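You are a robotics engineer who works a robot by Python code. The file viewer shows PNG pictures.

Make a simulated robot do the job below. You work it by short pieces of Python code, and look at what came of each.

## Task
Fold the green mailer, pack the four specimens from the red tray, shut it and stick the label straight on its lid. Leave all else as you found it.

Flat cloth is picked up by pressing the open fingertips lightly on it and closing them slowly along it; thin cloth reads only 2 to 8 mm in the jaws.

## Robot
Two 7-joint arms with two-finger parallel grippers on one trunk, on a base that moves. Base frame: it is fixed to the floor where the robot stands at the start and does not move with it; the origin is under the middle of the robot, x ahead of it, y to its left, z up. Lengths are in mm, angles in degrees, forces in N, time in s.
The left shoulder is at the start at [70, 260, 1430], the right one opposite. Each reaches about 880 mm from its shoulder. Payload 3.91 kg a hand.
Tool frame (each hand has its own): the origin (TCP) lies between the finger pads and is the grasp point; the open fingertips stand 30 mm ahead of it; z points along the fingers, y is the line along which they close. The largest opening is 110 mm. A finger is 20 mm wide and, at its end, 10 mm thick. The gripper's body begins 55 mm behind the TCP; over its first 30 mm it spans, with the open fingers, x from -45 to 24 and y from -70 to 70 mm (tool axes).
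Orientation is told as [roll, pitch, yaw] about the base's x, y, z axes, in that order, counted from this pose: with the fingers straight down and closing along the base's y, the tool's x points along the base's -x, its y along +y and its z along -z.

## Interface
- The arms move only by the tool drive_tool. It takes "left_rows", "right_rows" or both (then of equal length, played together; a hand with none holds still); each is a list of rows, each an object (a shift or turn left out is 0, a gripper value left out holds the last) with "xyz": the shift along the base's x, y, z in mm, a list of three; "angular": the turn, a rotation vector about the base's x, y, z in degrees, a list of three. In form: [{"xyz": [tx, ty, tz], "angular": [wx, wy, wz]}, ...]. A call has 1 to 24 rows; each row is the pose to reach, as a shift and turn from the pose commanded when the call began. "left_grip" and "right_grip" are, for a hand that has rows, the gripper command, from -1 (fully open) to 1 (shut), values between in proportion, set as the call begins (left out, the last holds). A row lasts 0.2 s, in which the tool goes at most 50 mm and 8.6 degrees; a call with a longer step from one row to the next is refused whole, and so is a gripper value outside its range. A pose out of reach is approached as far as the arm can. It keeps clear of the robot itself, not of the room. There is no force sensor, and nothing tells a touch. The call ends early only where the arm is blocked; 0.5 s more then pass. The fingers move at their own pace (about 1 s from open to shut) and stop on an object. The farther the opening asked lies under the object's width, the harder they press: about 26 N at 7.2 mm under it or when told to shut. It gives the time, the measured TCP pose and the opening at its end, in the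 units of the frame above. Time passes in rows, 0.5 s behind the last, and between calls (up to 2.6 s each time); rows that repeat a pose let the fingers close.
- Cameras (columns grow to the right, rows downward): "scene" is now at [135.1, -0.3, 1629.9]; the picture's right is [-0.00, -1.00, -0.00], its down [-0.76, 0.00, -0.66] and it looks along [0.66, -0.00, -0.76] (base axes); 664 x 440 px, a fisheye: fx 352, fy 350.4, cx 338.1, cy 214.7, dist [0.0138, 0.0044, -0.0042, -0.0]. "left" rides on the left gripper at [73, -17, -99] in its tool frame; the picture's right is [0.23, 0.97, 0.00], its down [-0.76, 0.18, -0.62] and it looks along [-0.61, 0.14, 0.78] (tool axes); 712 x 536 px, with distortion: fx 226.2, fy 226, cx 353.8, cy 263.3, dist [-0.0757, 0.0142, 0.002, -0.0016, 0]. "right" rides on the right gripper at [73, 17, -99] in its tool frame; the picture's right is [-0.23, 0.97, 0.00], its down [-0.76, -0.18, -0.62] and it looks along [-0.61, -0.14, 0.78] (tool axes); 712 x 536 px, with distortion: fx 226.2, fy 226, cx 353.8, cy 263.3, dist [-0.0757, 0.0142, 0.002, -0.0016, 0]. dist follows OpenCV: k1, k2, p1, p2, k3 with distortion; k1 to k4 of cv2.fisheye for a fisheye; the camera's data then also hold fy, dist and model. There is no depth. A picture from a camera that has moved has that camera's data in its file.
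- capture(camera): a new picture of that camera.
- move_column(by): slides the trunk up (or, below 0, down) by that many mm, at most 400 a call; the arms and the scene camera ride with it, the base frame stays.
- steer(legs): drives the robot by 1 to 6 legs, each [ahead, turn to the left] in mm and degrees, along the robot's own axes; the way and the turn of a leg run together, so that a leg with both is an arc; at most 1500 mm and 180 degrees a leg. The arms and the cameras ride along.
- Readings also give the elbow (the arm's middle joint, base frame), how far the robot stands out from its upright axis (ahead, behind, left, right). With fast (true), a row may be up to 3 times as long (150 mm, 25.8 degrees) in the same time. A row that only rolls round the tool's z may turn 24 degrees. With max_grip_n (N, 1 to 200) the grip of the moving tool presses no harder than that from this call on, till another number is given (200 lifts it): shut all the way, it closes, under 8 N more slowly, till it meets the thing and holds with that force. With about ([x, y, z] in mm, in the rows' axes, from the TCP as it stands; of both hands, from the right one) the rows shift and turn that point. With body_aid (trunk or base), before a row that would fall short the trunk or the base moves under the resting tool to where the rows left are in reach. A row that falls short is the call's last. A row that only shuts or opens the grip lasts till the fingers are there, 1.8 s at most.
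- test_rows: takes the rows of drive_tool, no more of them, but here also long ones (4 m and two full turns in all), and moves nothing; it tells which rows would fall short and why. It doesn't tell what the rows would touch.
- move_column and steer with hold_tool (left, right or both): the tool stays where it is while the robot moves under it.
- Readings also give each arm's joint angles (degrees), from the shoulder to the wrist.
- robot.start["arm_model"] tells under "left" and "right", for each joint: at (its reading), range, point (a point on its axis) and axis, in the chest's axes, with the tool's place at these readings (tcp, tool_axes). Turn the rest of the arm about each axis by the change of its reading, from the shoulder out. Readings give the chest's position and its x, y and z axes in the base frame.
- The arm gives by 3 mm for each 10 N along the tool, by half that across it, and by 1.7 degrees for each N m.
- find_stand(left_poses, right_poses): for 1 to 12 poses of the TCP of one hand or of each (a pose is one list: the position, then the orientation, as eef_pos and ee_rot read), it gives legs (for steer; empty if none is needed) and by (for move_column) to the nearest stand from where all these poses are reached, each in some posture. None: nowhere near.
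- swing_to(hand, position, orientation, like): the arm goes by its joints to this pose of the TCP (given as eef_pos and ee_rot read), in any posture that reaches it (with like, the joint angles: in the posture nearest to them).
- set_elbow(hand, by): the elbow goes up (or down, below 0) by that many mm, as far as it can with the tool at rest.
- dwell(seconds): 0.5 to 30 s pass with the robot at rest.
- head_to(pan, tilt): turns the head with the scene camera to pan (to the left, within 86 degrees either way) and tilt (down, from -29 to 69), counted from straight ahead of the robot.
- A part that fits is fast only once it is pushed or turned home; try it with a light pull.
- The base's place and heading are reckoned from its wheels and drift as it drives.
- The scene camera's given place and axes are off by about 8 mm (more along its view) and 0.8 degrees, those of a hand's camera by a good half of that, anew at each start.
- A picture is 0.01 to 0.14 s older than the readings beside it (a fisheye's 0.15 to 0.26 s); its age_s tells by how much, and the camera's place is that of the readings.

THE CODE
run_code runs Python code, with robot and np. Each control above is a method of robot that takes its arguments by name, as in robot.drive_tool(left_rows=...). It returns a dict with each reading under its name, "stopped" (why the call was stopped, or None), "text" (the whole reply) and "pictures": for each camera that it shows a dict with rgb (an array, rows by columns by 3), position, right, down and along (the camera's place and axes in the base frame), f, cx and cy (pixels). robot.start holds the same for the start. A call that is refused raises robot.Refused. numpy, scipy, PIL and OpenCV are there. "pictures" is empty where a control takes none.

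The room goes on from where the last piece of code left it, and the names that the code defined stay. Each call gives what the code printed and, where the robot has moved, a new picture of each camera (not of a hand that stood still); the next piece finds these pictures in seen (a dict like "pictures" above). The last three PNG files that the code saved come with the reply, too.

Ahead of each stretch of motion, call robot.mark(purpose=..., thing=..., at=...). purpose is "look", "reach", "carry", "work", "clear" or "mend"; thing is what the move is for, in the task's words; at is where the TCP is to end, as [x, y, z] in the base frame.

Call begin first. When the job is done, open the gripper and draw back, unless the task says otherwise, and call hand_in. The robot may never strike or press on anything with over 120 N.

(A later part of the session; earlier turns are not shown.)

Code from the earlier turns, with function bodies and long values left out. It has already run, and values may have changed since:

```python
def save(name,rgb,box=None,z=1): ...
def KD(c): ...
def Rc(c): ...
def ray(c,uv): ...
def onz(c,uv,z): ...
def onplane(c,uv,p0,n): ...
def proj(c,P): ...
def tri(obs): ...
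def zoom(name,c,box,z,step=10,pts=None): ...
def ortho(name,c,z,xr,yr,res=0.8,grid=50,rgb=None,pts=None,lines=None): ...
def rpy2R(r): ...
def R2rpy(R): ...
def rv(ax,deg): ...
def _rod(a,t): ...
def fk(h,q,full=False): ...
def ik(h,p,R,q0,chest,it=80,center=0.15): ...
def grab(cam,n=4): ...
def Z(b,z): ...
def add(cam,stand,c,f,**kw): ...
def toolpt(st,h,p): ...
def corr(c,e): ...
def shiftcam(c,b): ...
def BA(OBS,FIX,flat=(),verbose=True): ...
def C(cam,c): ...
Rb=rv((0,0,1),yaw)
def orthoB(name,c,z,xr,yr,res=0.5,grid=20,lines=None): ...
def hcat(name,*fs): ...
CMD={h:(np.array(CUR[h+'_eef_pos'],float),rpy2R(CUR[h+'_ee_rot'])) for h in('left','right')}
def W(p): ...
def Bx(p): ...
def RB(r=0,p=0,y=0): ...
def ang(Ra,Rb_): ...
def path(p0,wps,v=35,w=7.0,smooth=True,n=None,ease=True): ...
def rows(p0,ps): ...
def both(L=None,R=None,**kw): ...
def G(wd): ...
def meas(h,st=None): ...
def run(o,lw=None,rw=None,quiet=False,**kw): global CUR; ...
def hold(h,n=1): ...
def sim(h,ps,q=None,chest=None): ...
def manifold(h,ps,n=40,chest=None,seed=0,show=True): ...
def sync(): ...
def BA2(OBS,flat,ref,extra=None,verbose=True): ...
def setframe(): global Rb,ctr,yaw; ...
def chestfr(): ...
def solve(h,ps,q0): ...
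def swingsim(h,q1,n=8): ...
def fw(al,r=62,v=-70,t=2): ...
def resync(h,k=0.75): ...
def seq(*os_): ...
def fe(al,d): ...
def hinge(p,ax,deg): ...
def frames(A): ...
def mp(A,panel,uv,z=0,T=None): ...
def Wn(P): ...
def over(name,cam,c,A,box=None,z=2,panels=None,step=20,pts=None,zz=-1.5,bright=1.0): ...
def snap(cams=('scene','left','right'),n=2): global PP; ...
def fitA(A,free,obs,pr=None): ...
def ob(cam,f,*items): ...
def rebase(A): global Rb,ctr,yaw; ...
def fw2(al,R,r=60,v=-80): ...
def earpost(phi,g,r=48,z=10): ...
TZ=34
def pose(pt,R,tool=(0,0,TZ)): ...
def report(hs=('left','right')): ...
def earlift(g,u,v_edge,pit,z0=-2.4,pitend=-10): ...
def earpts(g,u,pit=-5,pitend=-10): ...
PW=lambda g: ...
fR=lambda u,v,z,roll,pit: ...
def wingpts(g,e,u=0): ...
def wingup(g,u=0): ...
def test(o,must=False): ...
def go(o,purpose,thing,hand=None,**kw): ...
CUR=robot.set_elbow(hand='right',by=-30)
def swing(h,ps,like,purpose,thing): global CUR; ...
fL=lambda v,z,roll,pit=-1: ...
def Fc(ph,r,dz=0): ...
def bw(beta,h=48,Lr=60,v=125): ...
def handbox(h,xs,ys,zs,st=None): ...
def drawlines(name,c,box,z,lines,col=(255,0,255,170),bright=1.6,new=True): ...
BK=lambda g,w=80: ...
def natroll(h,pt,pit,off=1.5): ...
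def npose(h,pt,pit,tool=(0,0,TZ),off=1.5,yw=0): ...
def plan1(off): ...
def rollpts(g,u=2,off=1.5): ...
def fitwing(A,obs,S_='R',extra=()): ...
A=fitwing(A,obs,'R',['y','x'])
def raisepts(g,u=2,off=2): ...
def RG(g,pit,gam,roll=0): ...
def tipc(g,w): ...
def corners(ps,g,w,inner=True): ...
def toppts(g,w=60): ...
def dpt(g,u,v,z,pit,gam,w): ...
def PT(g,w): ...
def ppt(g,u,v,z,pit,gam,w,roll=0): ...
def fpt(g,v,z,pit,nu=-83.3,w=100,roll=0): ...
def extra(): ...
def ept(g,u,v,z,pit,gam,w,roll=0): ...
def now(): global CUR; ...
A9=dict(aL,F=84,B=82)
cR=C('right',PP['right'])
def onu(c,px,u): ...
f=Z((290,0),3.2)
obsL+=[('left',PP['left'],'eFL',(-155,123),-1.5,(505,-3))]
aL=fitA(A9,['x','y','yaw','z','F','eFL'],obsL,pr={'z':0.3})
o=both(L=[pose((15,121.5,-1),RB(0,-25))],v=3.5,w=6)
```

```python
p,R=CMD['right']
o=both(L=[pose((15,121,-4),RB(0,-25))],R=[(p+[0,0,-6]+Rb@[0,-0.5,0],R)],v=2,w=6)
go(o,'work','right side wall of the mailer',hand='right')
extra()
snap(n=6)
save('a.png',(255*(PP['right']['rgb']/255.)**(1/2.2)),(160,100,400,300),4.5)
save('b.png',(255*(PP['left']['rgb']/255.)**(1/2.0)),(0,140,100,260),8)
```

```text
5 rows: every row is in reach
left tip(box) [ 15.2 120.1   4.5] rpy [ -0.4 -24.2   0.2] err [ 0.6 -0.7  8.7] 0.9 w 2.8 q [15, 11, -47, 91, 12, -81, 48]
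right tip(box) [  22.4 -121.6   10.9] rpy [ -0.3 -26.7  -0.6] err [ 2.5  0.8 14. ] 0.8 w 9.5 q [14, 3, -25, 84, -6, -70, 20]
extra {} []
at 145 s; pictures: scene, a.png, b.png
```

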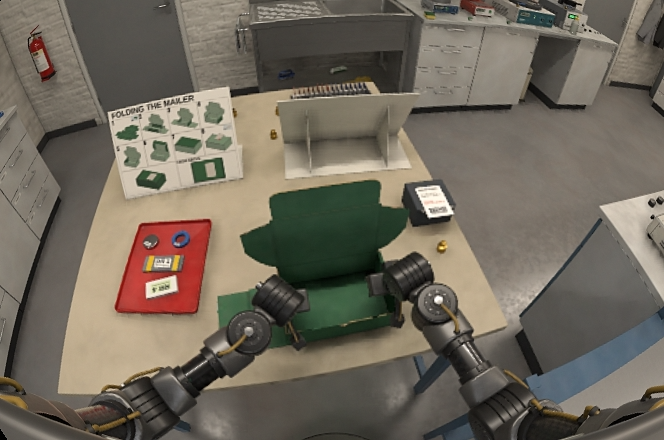

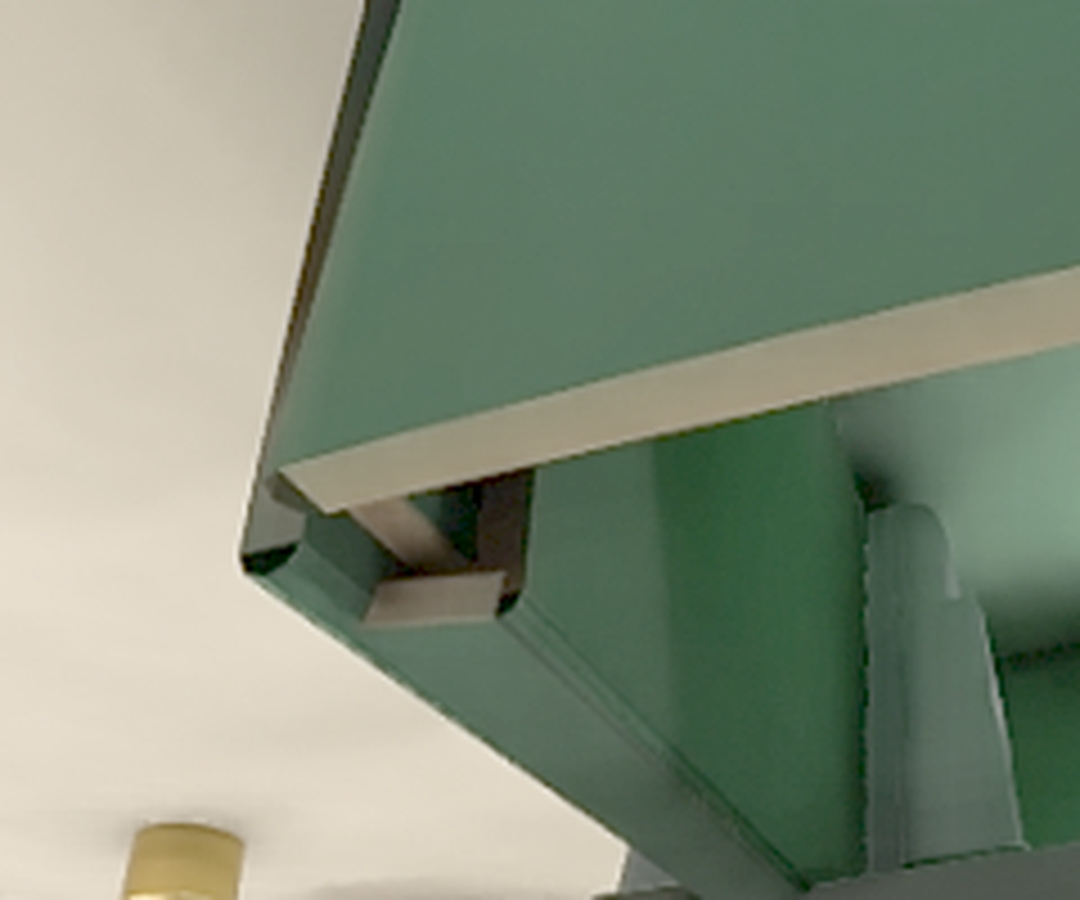

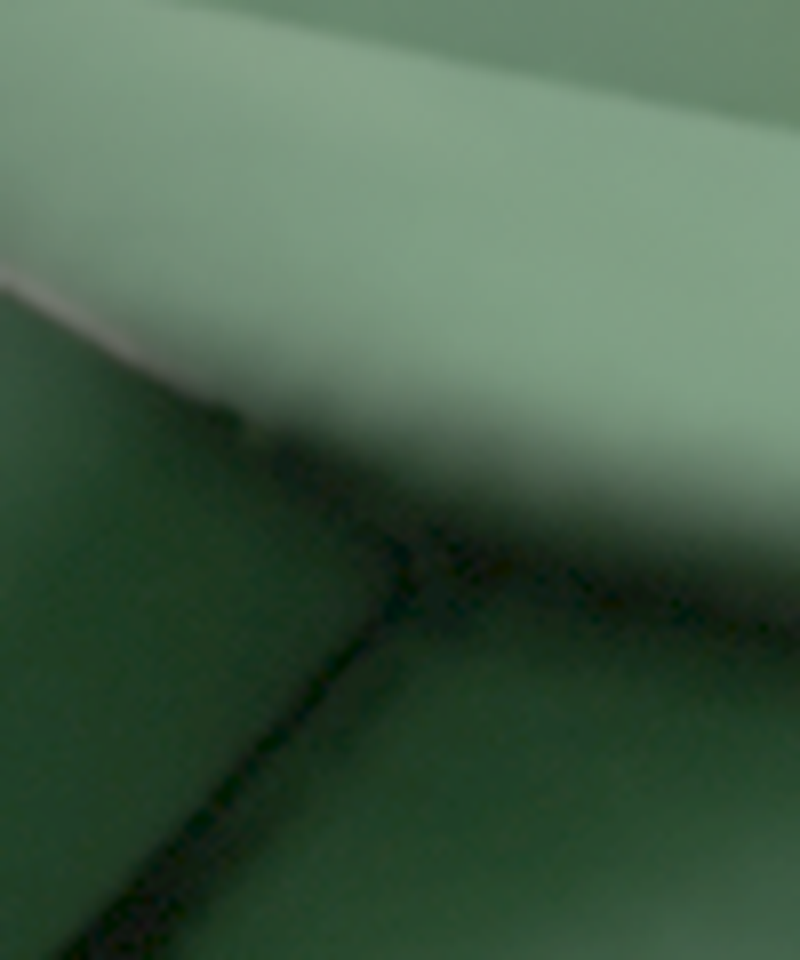

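```python
f=Z((160,100),4.5)
cR=C('right',PP['right'])
for u in (-78,-80):
  print(u,[onu(cR,f(*p),u).round(1).tolist() for p in [(383,577),(503,571),(497,617),(363,624)]])
  print('  outer',[onu(cR,f(*p),u-4).round(1).tolist() for p in [(243,555),(298,540),(365,0)]])
  print('  front',[onu(cR,f(*p),u-4.5).round(1).tolist() for p in [(280,468),(1075,268)]])
print(CUR['text'][-330:])
save('a.png',(255*(PP['right']['rgb']/255.)**(1/2.4)),(320,170,400,270),10)
save('b.png',(255*(PP['left']['rgb']/255.)**(1/1.8)),None,1.4)
```

```text
-78 [[-78.0, -124.5, 74.3], [-78.0, -118.7, 75.5], [-78.0, -118.8, 77.7], [-78.0, -125.2, 76.5]]
  outer [[-82.0, -128.0, 74.9], [-82.0, -125.4, 74.8], [-82.0, -128.4, 35.1]]
  front [[-82.5, -126.5, 71.3], [-82.5, -94.1, 71.4]]
-80 [[-80.0, -122.9, 76.0], [-80.0, -117.4, 77.1], [-80.0, -117.5, 79.2], [-80.0, -123.5, 78.1]]
  outer [[-84.0, -125.9, 76.7], [-84.0, -123.5, 76.7], [-84.0, -126.3, 39.8]]
  front [[-84.5, -124.5, 73.4], [-84.5, -94.4, 73.5]]
a turn about the tool's z of: [50.0, -320.0]
trunk travel left (down, up): [-940.0, 0.0]
robot x, y, heading: [420.9, -62.5, -9.7]
stands out: [572.0, 284.0, 389.0, 332.0]
chest position: [413.4, -62.9, 1430.1]
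chest axes: [[0.9848, -0.1738, 0.0046], [0.1738, 0.9848, -0.0001], [-0.0045, 0.0009, 1.0]]
head pan, tilt: [-0.1, 49.0]
at 145 s; pictures: a.png, b.png
```

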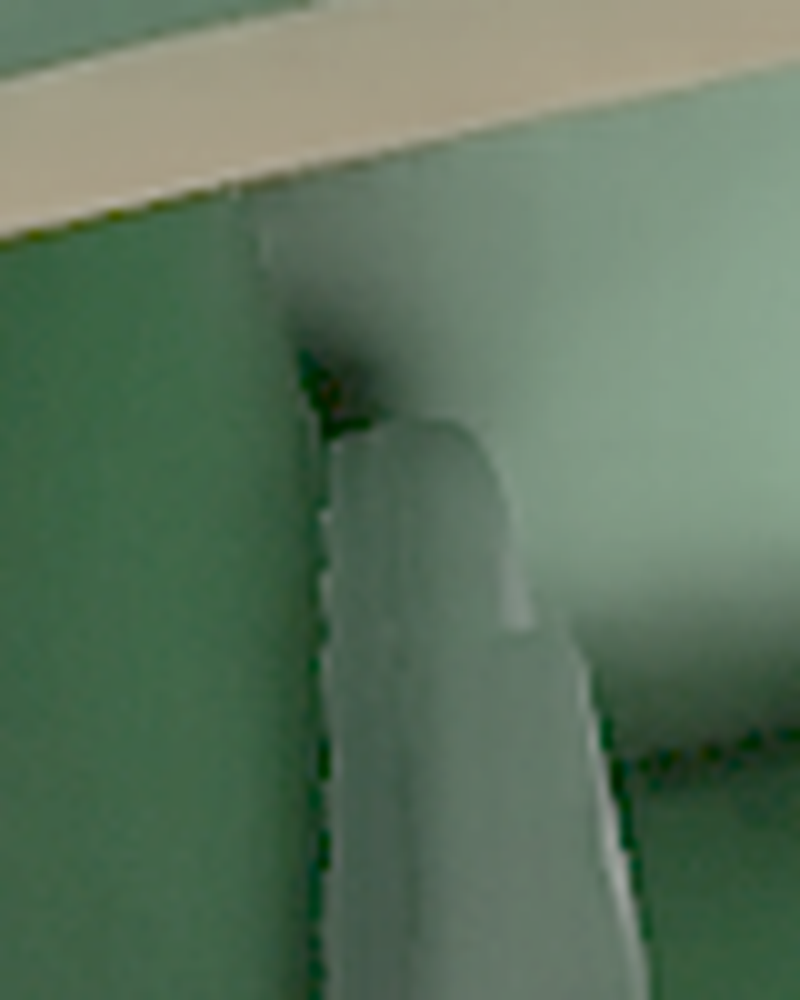

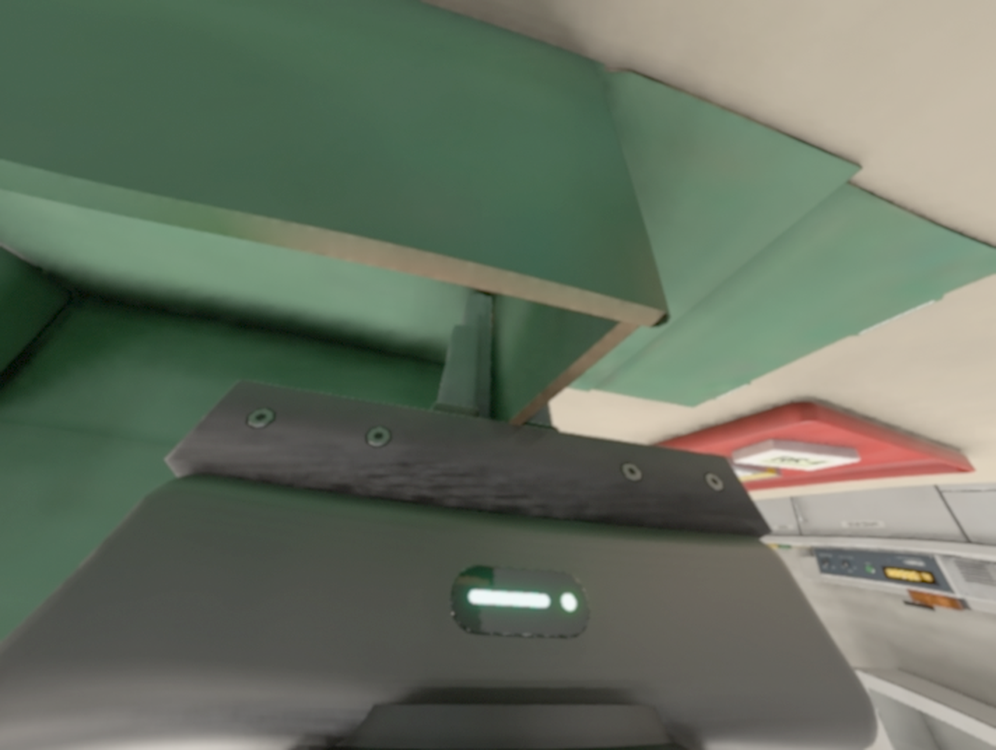

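```python
go(hold('right',1),'work','right side wall of the mailer',rw=17)
extra()
snap(n=6)
save('a.png',(255*(PP['right']['rgb']/255.)**(1/2.2)),(160,100,400,300),4.5)
save('b.png',(255*(PP['left']['rgb']/255.)**(1/2.0)),(0,140,100,260),8)
```

```text
1 rows: every row is in reach
right tip(box) [  20.6 -121.7    9.5] rpy [  0.3 -25.9  -0.3] err [ 1.   0.2 12.8] 1.1 w 17.3 q [14, 2, -24, 84, -8, -70, 19]
extra {} []
at 145 s; pictures: scene, right, a.png, b.png
```

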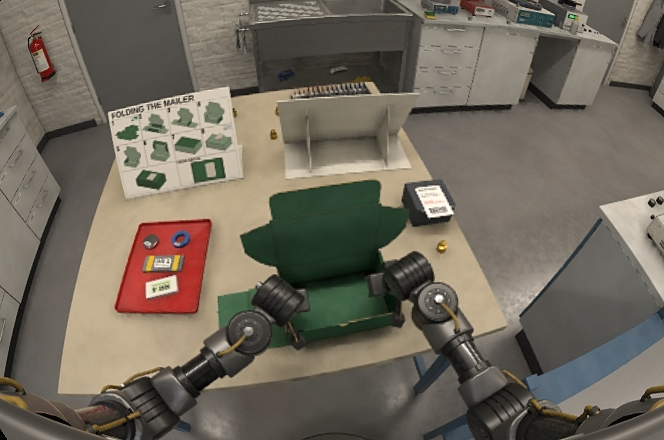

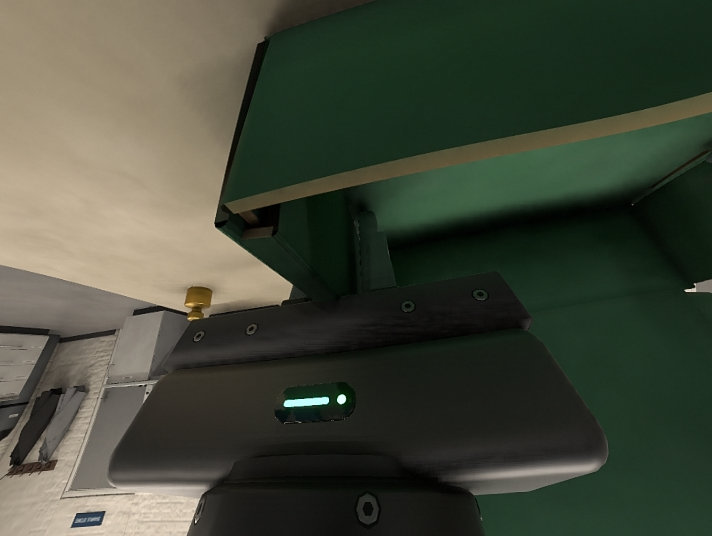

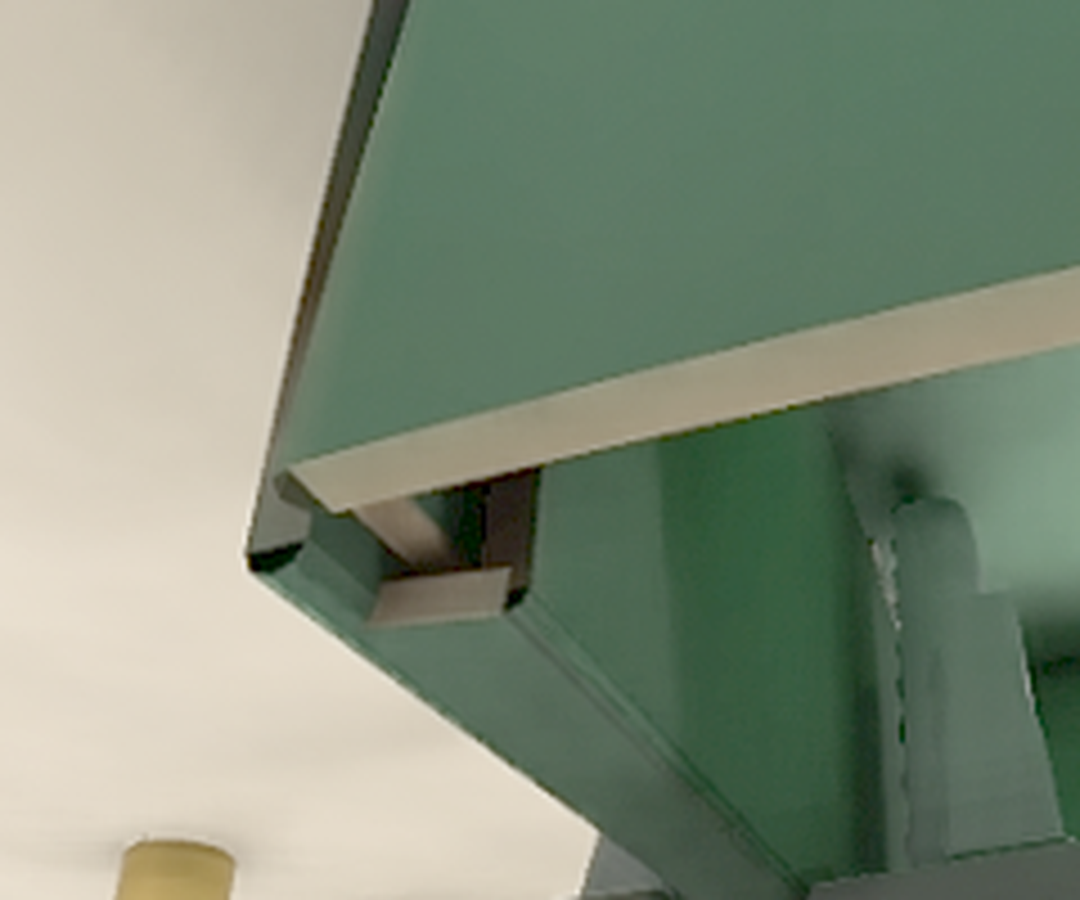

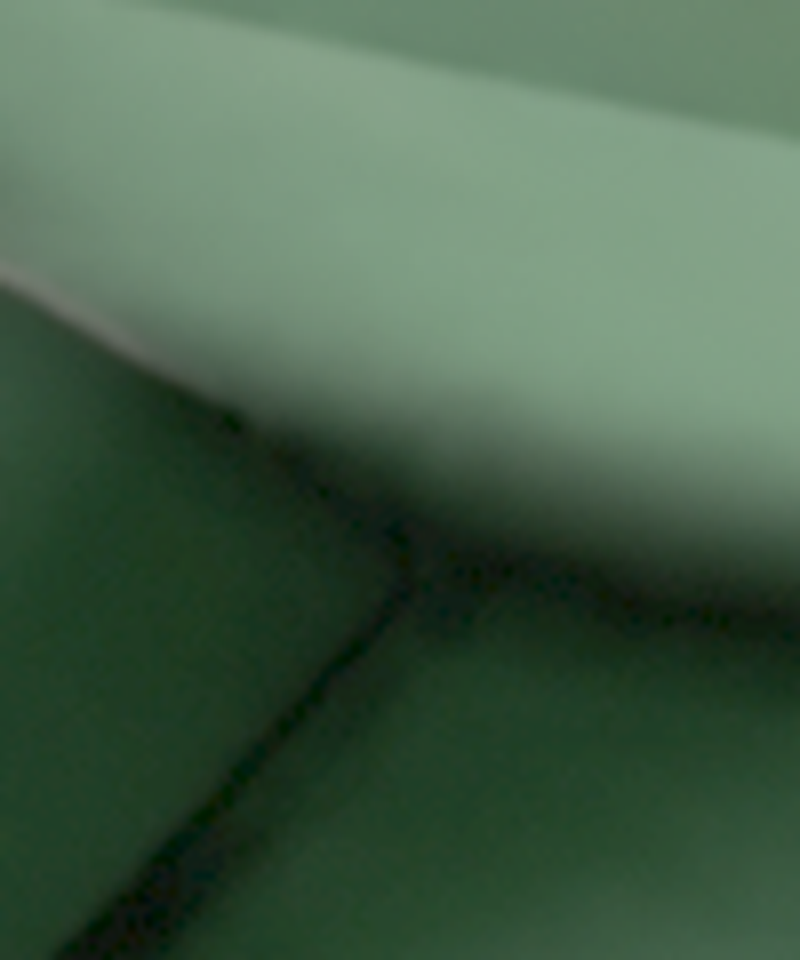

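```python
p,R=CMD['right']
go({'right':[(p+[0,0,3],R)]},'work','right side wall of the mailer',rw=0,max_grip_n=200)
fL=lambda u,v,z,roll,pit:pose((u,v,z),RB(-roll,pit),PW(1))
o=both(L=[fL(14,156,8,0,-24)+(8,),fL(10,158,66,0,-22),fL(6,200,80,2,-18),fL(2,270,48,4,-8),fL(1,293,9,4,-1)+(18,)],v=34)
for q in o['left']: print(Bx(q[0]+q[1]@[0,-40,TZ]).round(0),end=' ')
sim('left',o['left'])
go(o,'reach','left side wall of the mailer',lw=70)
report(['right'])
snap()
A.update(F=89,B=89,lid=0,oR=90,sR=82,iR=98,eFL=84,eBL=88,x=0,y=-1.3,yaw=-0.4,z=0)
over('a.png','left',PP['left'],A,(0,0,600,330),2,bright=1.3,zz=0)
save('b.png',(255*(PP['right']['rgb']/255.)**(1/2.2)),(160,100,400,300),3.5)
```

```text
1 rows: every row is in reach
right tip(box) [  20.2 -121.9    8.5] rpy [ -0.3 -25.8  -0.3] err [0.8 0.3 8.8] 1.3 w 9.2 q [14, 2, -25, 84, -6, -70, 20]
[15. 81. -3.] [14. 81.  6.] [12. 81. 34.] [10. 83. 67.] [  6. 111.  81.] [  4. 144.  79.] [  3. 177.  66.] [  1. 197.  51.] [  1. 210.  37.] [  1. 217.  22.] [  1. 218.  14.] left end q [   7.   -1.    0.   95.   13. -100.   -0.] min margin 14 max err 0.0
11 rows: every row is in reach
left tip(box) [  0.9 256.4   9.7] rpy [-4.3 -1.3 -0.1] err [-0.2 -1.5 -1.7] 0.4 w 69.9 q [7, -2, 2, 95, 10, -100, 2]
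right tip(box) [  20.8 -122.3    9.4] rpy [ -0.1 -25.8   0. ] err [ 1.3 -0.3  9.7] 1.2 w 9.1 q [14, 2, -25, 84, -7, -70, 19]
at 149 s; pictures: scene, right, left, a.png, b.png
```

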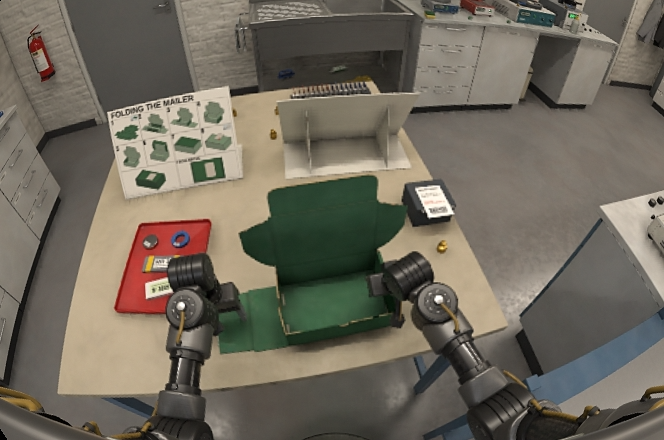

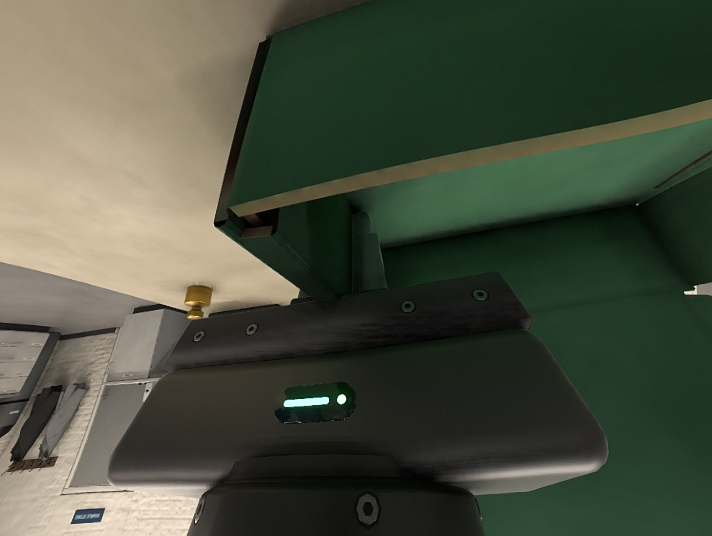

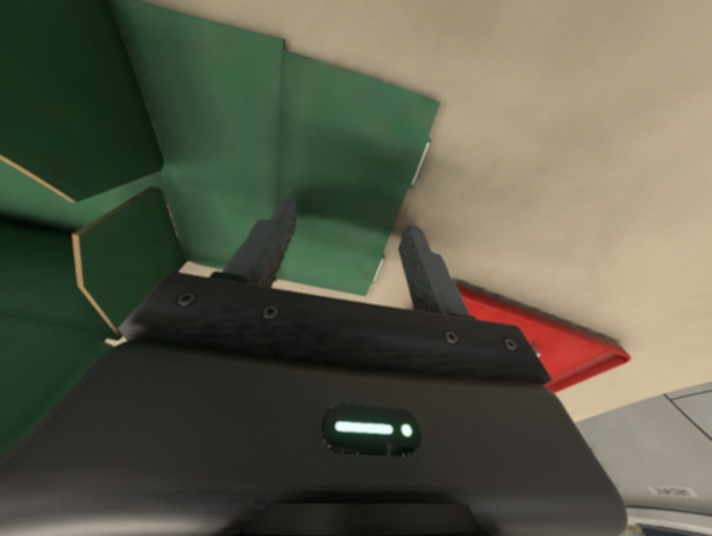

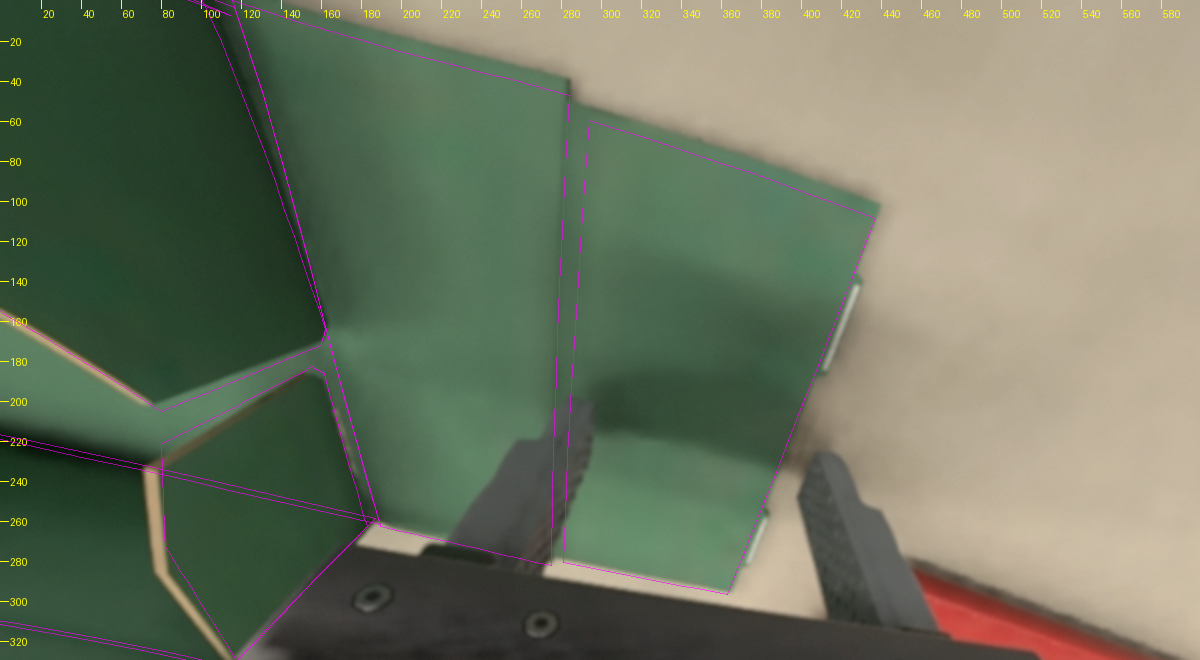

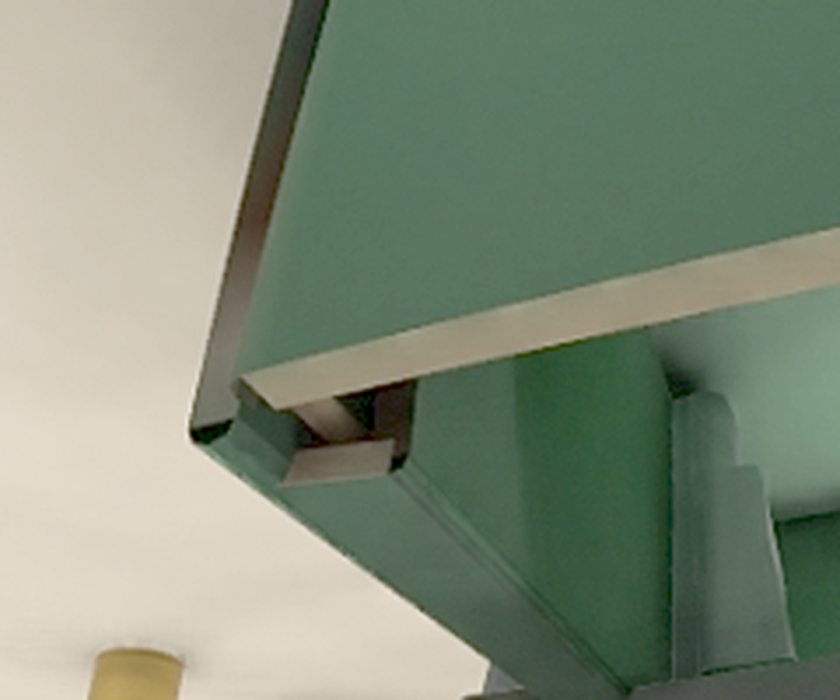

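```python
f=Z((0,0),2)
obs=ob('left',f,('iL',(-75.3,285.7),0,(881,204)),('iL',(75.3,285.7),0,(731,592)),('oL',(-82,204.7),0,(570,78)),('eFL',(-140,200),-1.5,(152,404)),('eBL',(140,200),-1.5,(149,468)),('eBL',(152,175),-1.5,(160,572)),('base',(82,124.5),0,(374,523)))
obs+=[('left',PP['left'],'B',(158,123),-1.5,(118,338))]
a=fitA(A,['x','y','yaw','z','F','B','eFL','eBL'],obs,pr={'z':0.2,'F':0.3,'B':0.2})
print(mp(a,'iL',[(0,285.7)],0))
p,R=meas('left');print(Bx(p+R@PW(1)),Bx(CMD['left'][0]+CMD['left'][1]@PW(1)))
over('c.png','scene',PP['scene'],dict(a,x=0,y=-1.3,z=0),(200,160,450,370),4.5,bright=1.7)
```

```text
{'x': -2.6, 'y': -1.1, 'yaw': -0.3, 'z': 1.4, 'F': 89.5, 'B': 84.5, 'eFL': 85.3, 'eBL': 87.1} res [[0.5, 0.3], [-0.5, 0.3], [-0.7, -0.1], [0.0, -0.2], [-0.4, 0.5], [0.8, -1.1], [0.6, 0.1], [-0.2, 0.2]]
[[ -1.1 284.6   1.7]]
[  1.  291.3   7.1] [  1. 293.   9.]
at 149 s; pictures: c.png
```

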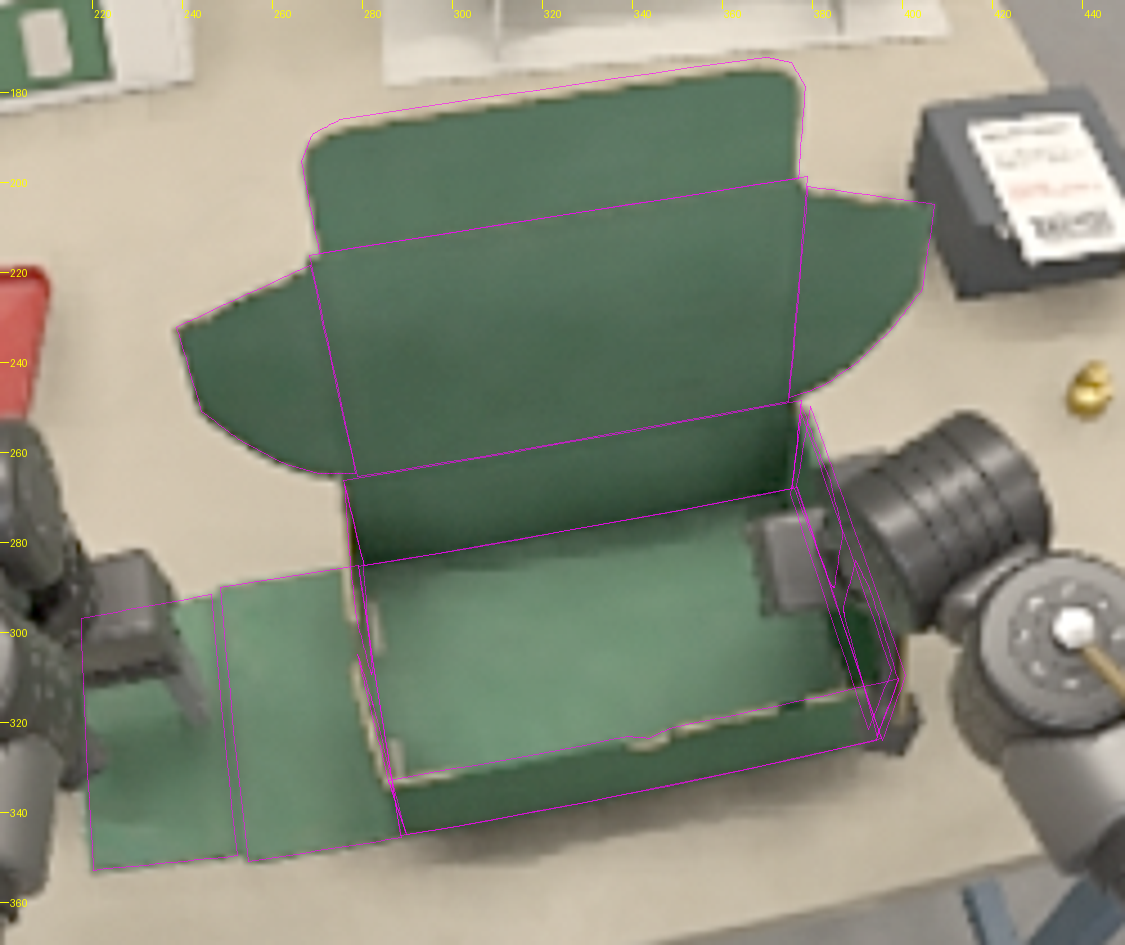

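```python
e=280.3
R=path(CMD['left'],[fL(0,291.5,-2.0,4,-1)],v=6,ease=False)
R+=path(R[-1],[fL(0,e,-2.0,4,-1)],v=4,ease=False);R+=[R[-1]]
li=[fL(0,e-.2,2,4,-1)+(3.5,),fL(0,e-1.5,12,4,-1)+(6,),fL(0,275,25,4,-1)+(8,),fL(0,268.5,38,4.5,-2)+(9,),fL(0,260.5,49,5,-3)+(10,),fL(0,250.5,58,5,-4)+(11,),fL(0,236,62,5,-5)+(12,),fL(0,216,63,5,-7)+(12,)]
R+=path(R[-1],li,v=12,ease=False)
sim('left',R)
go({'left':R},'work','left side wall of the mailer')
report(['right'])
snap()
A.update(B=85,F=89.5,eFL=85,eBL=87,oL=12,sL=35,iL=35)
over('a.png','left',PP['left'],A,(0,0,600,330),2,bright=1.3,zz=0)
over('c.png','scene',PP['scene'],A,(190,220,450,370),4.2,bright=1.7)
```

```text
left end q [   9.    1.  -17.  103.   21. -104.   10.] min margin 9 max err 0.0
18 rows: every row is in reach
left tip(box) [  0.4 181.1  76. ] rpy [-3.2 -7.3 -0.1] err [ 0.6 -1.1 10.1] 1.8 w 70.6 q [9, 0, -13, 104, 5, -106, 21]
right tip(box) [  20.7 -122.4    9.4] rpy [ -0.2 -25.7   0. ] err [ 1.3 -0.3  9.7] 1.3 w 9.2 q [14, 2, -25, 84, -7, -70, 19]
at 153 s; pictures: scene, left, a.png, c.png
```

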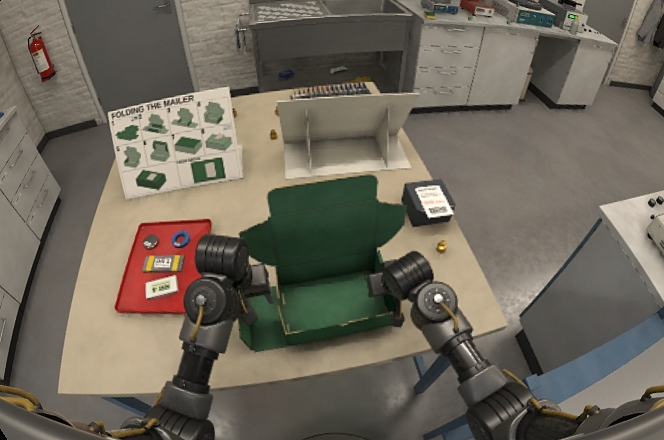

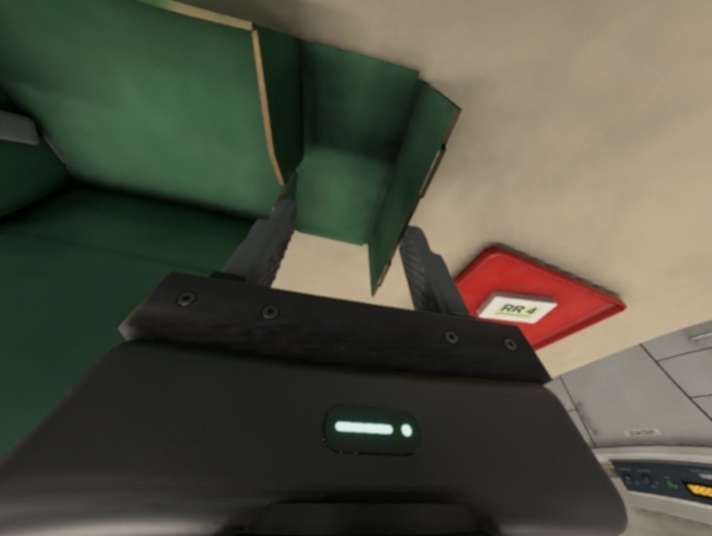

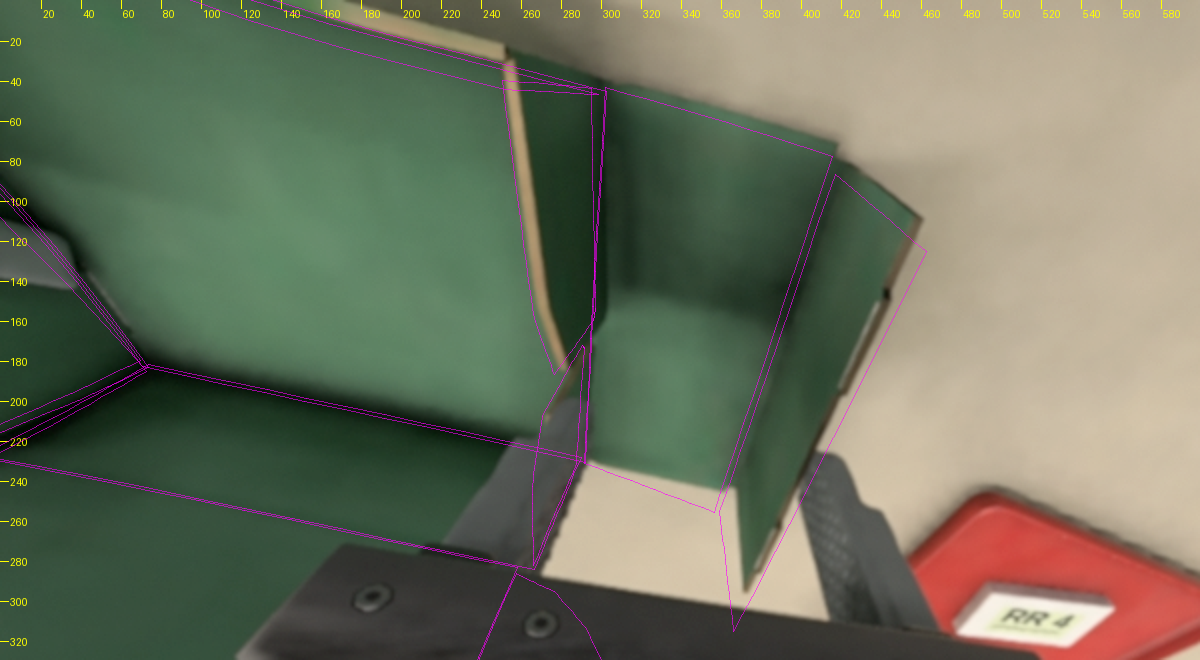

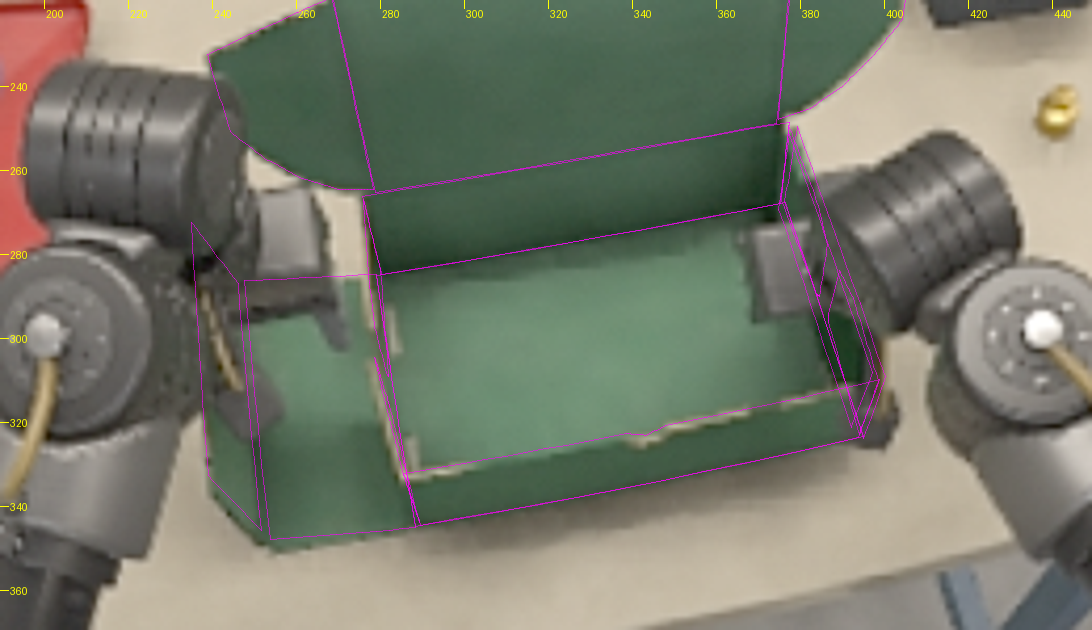

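```python
bk=lambda v,z,roll,pit,u=2:pose((u,v,z),RB(-roll,pit),BK(1,110))
o=both(L=[bk(128,88,4,-12)+(14,),bk(200,87,4,-14),bk(262,73,3,-12),bk(284,40,3,-8),bk(283,4,3,-5)+(16,)],v=32)
sim('left',o['left'])
w_=[bk(268,4,3,-5),bk(255,13,3,-5),bk(240,9,3,-5),bk(221,2,3,-5)+(10,),bk(215,8,3,-6)+(7,),bk(207,23,3,-8)+(10,),bk(195,40,3,-11),bk(176,55,2,-13),bk(156,60,1,-15),bk(130,60,0,-17)+(11,)]
r2=path(o['left'][-1],w_,v=14)
sim('left',o['left']+r2);test({'left':o['left']+r2})
go(o,'reach','left side wall of the mailer',lw=110)
snap()
A.update(oL=0,sL=21,iL=21)
over('a.png','left',PP['left'],A,(0,0,712,330),1.7,bright=1.3,zz=0)
```

```text
left end q [  4.  -0.  12.  96.  17. -96. -16.] min margin 12 max err 0.0
left end q [  9.  12. -33. 106.  26. -96.  20.] min margin 12 max err 0.0
28 rows: every row is in reach
11 rows: every row is in reach
left tip(box) [  0.7 348.2  -0.3] rpy [-2.3 -5.3  0.2] err [-1.9  0.9  0. ] 0.8 w 109.5 q [4, -1, 16, 98, 4, -96, -6]
at 156 s; pictures: scene, left, a.png
```

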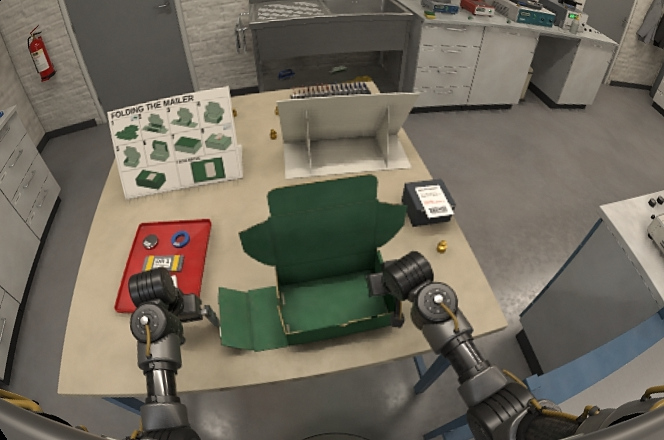

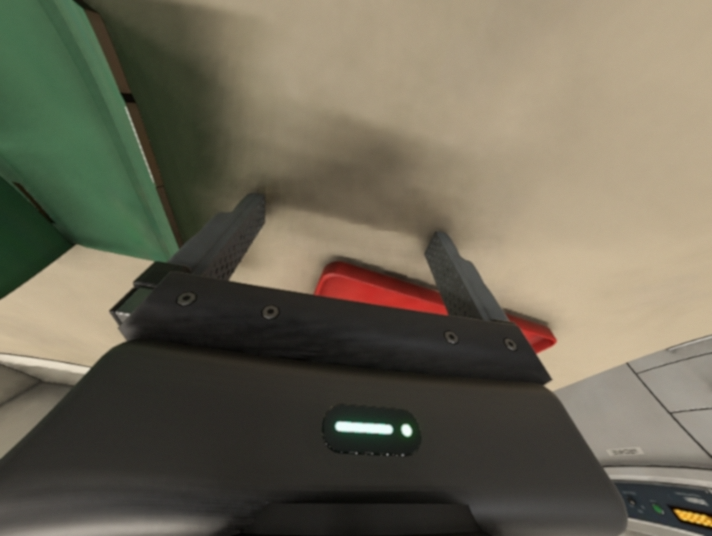

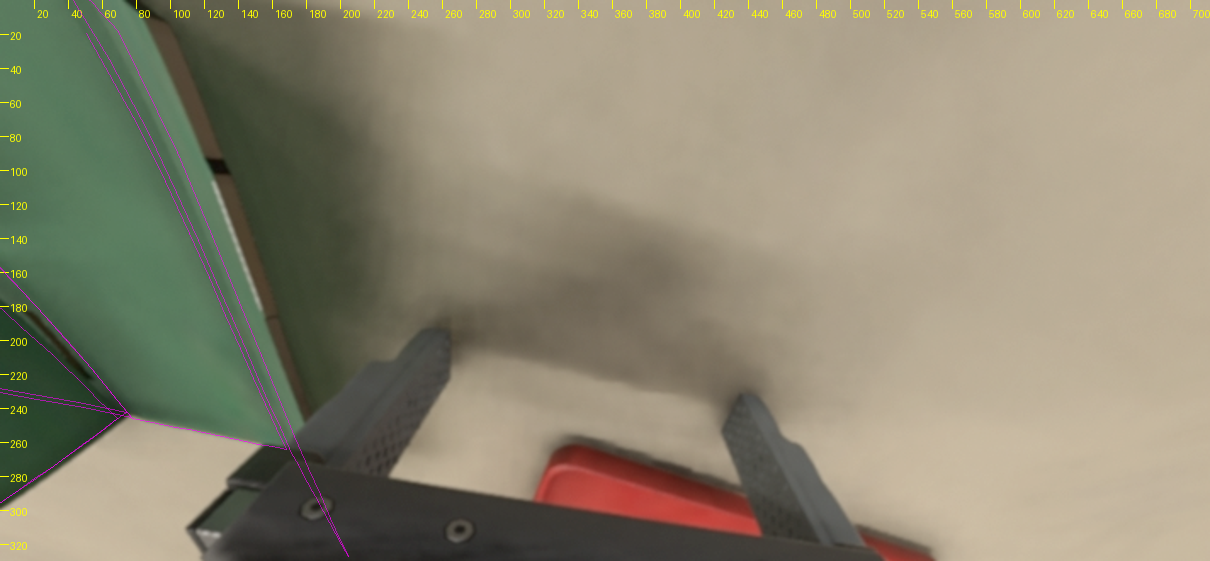

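```python
w_=[bk(273,5,2.5,-5)+(10,),bk(262,16,3,-5),bk(248,16,2.5,-5),bk(235,9,2,-5),bk(221,2.5,1,-5)+(10,),bk(214.5,8,2,-6)+(7,),bk(207,23,3,-8)+(10,),bk(195,40,3,-11),bk(176,55,2,-13),bk(156,60,1,-15),bk(130,60,0,-17)+(11,)]
R=path(CMD['left'],w_,v=14)
k=[i for i,q in enumerate(R) if Bx(q[0]+q[1]@BK(1,110))[1]<197][0]+1
go({'left':R[:k]},'work','left side wall of the mailer')
print(Bx(meas('left')[0]+meas('left')[1]@BK(1,110)))
snap()
A.update(oL=30,sL=30,iL=30)
over('a.png','left',PP['left'],A,(0,0,500,330),2.2,bright=1.3,zz=0)
over('c.png','scene',PP['scene'],A,(190,220,450,370),4.2,bright=1.7)
```

```text
11 rows: every row is in reach
left tip(box) [  3.3 260.1  39.5] rpy [ -3.1 -11.8   0.8] err [ 0.2  5.1 -0.4] 0.9 w 107.4 q [2, 1, -3, 106, 7, -95, 9]
[  3.3 196.2  43.8]
at 158 s; pictures: scene, left, a.png, c.png
```

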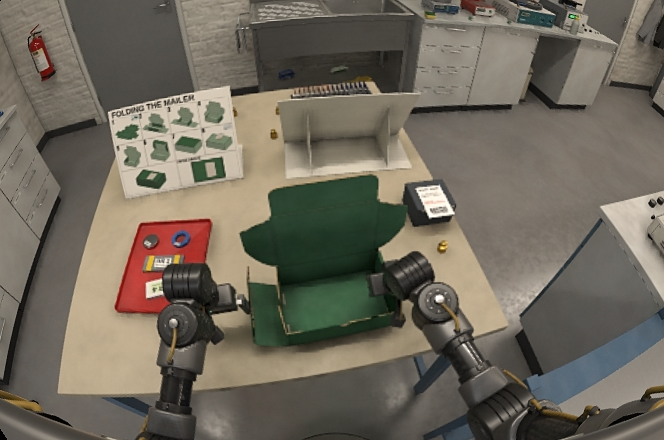

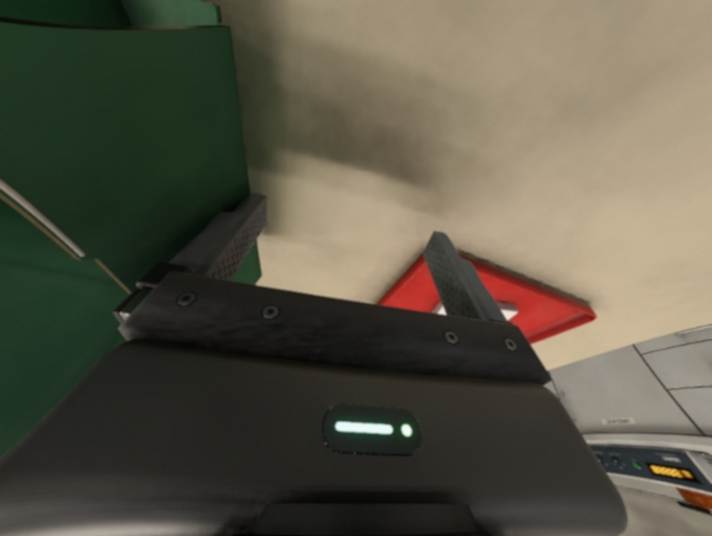

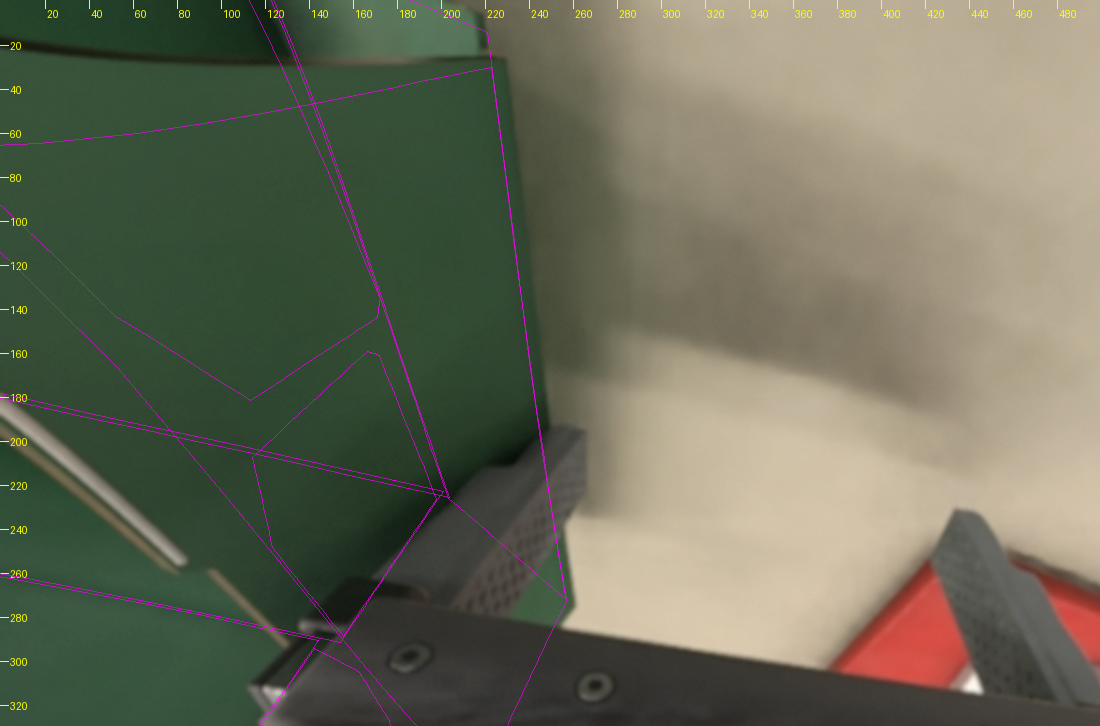

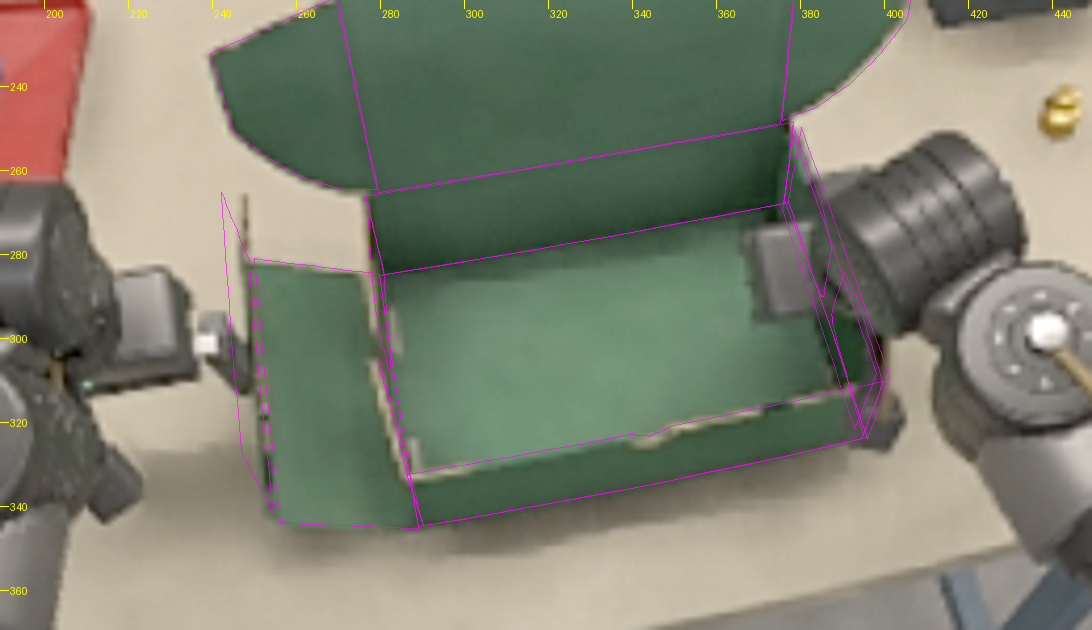

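```python
w_=[bk(183,56,2.5,-13),bk(166.5,69,2,-15),bk(147,77.5,1,-17,3),bk(128,82,0,-19,5),bk(110,86,0,-20,7),bk(88,85,0,-21,9),bk(77,75,0,-22,11)+(10,)]
o=both(L=w_,v=13)
sim('left',o['left'])
go(o,'work','left side wall of the mailer')
print(Bx(meas('left')[0]+meas('left')[1]@BK(1,110)));report(['right'])
snap()
A.update(oL=89,sL=50,iL=55)
over('a.png','left',PP['left'],A,(0,0,500,330),2.2,bright=1.3,zz=-1.5)
over('c.png','scene',PP['scene'],A,(190,220,450,370),4.2,bright=1.7)
```

```text
left end q [ 14.  12. -41. 105.  11. -95.  43.] min margin 17 max err 0.0
12 rows: every row is in reach
left tip(box) [ 12.7 160.9  76.9] rpy [  1.7 -21.7   0.7] err [ 1.5 18.7  2.9] 2.1 w 85.4 q [14, 13, -39, 106, 7, -97, 46]
[13.8 96.9 76.1]
right tip(box) [  21.9 -137.1    9.1] rpy [ -0.4 -25.8  -1.4] err [  2.4 -14.6   9.4] 2.0 w 9.3 q [14, 3, -23, 84, -7, -70, 19]
at 164 s; pictures: scene, right, left, a.png, c.png
```

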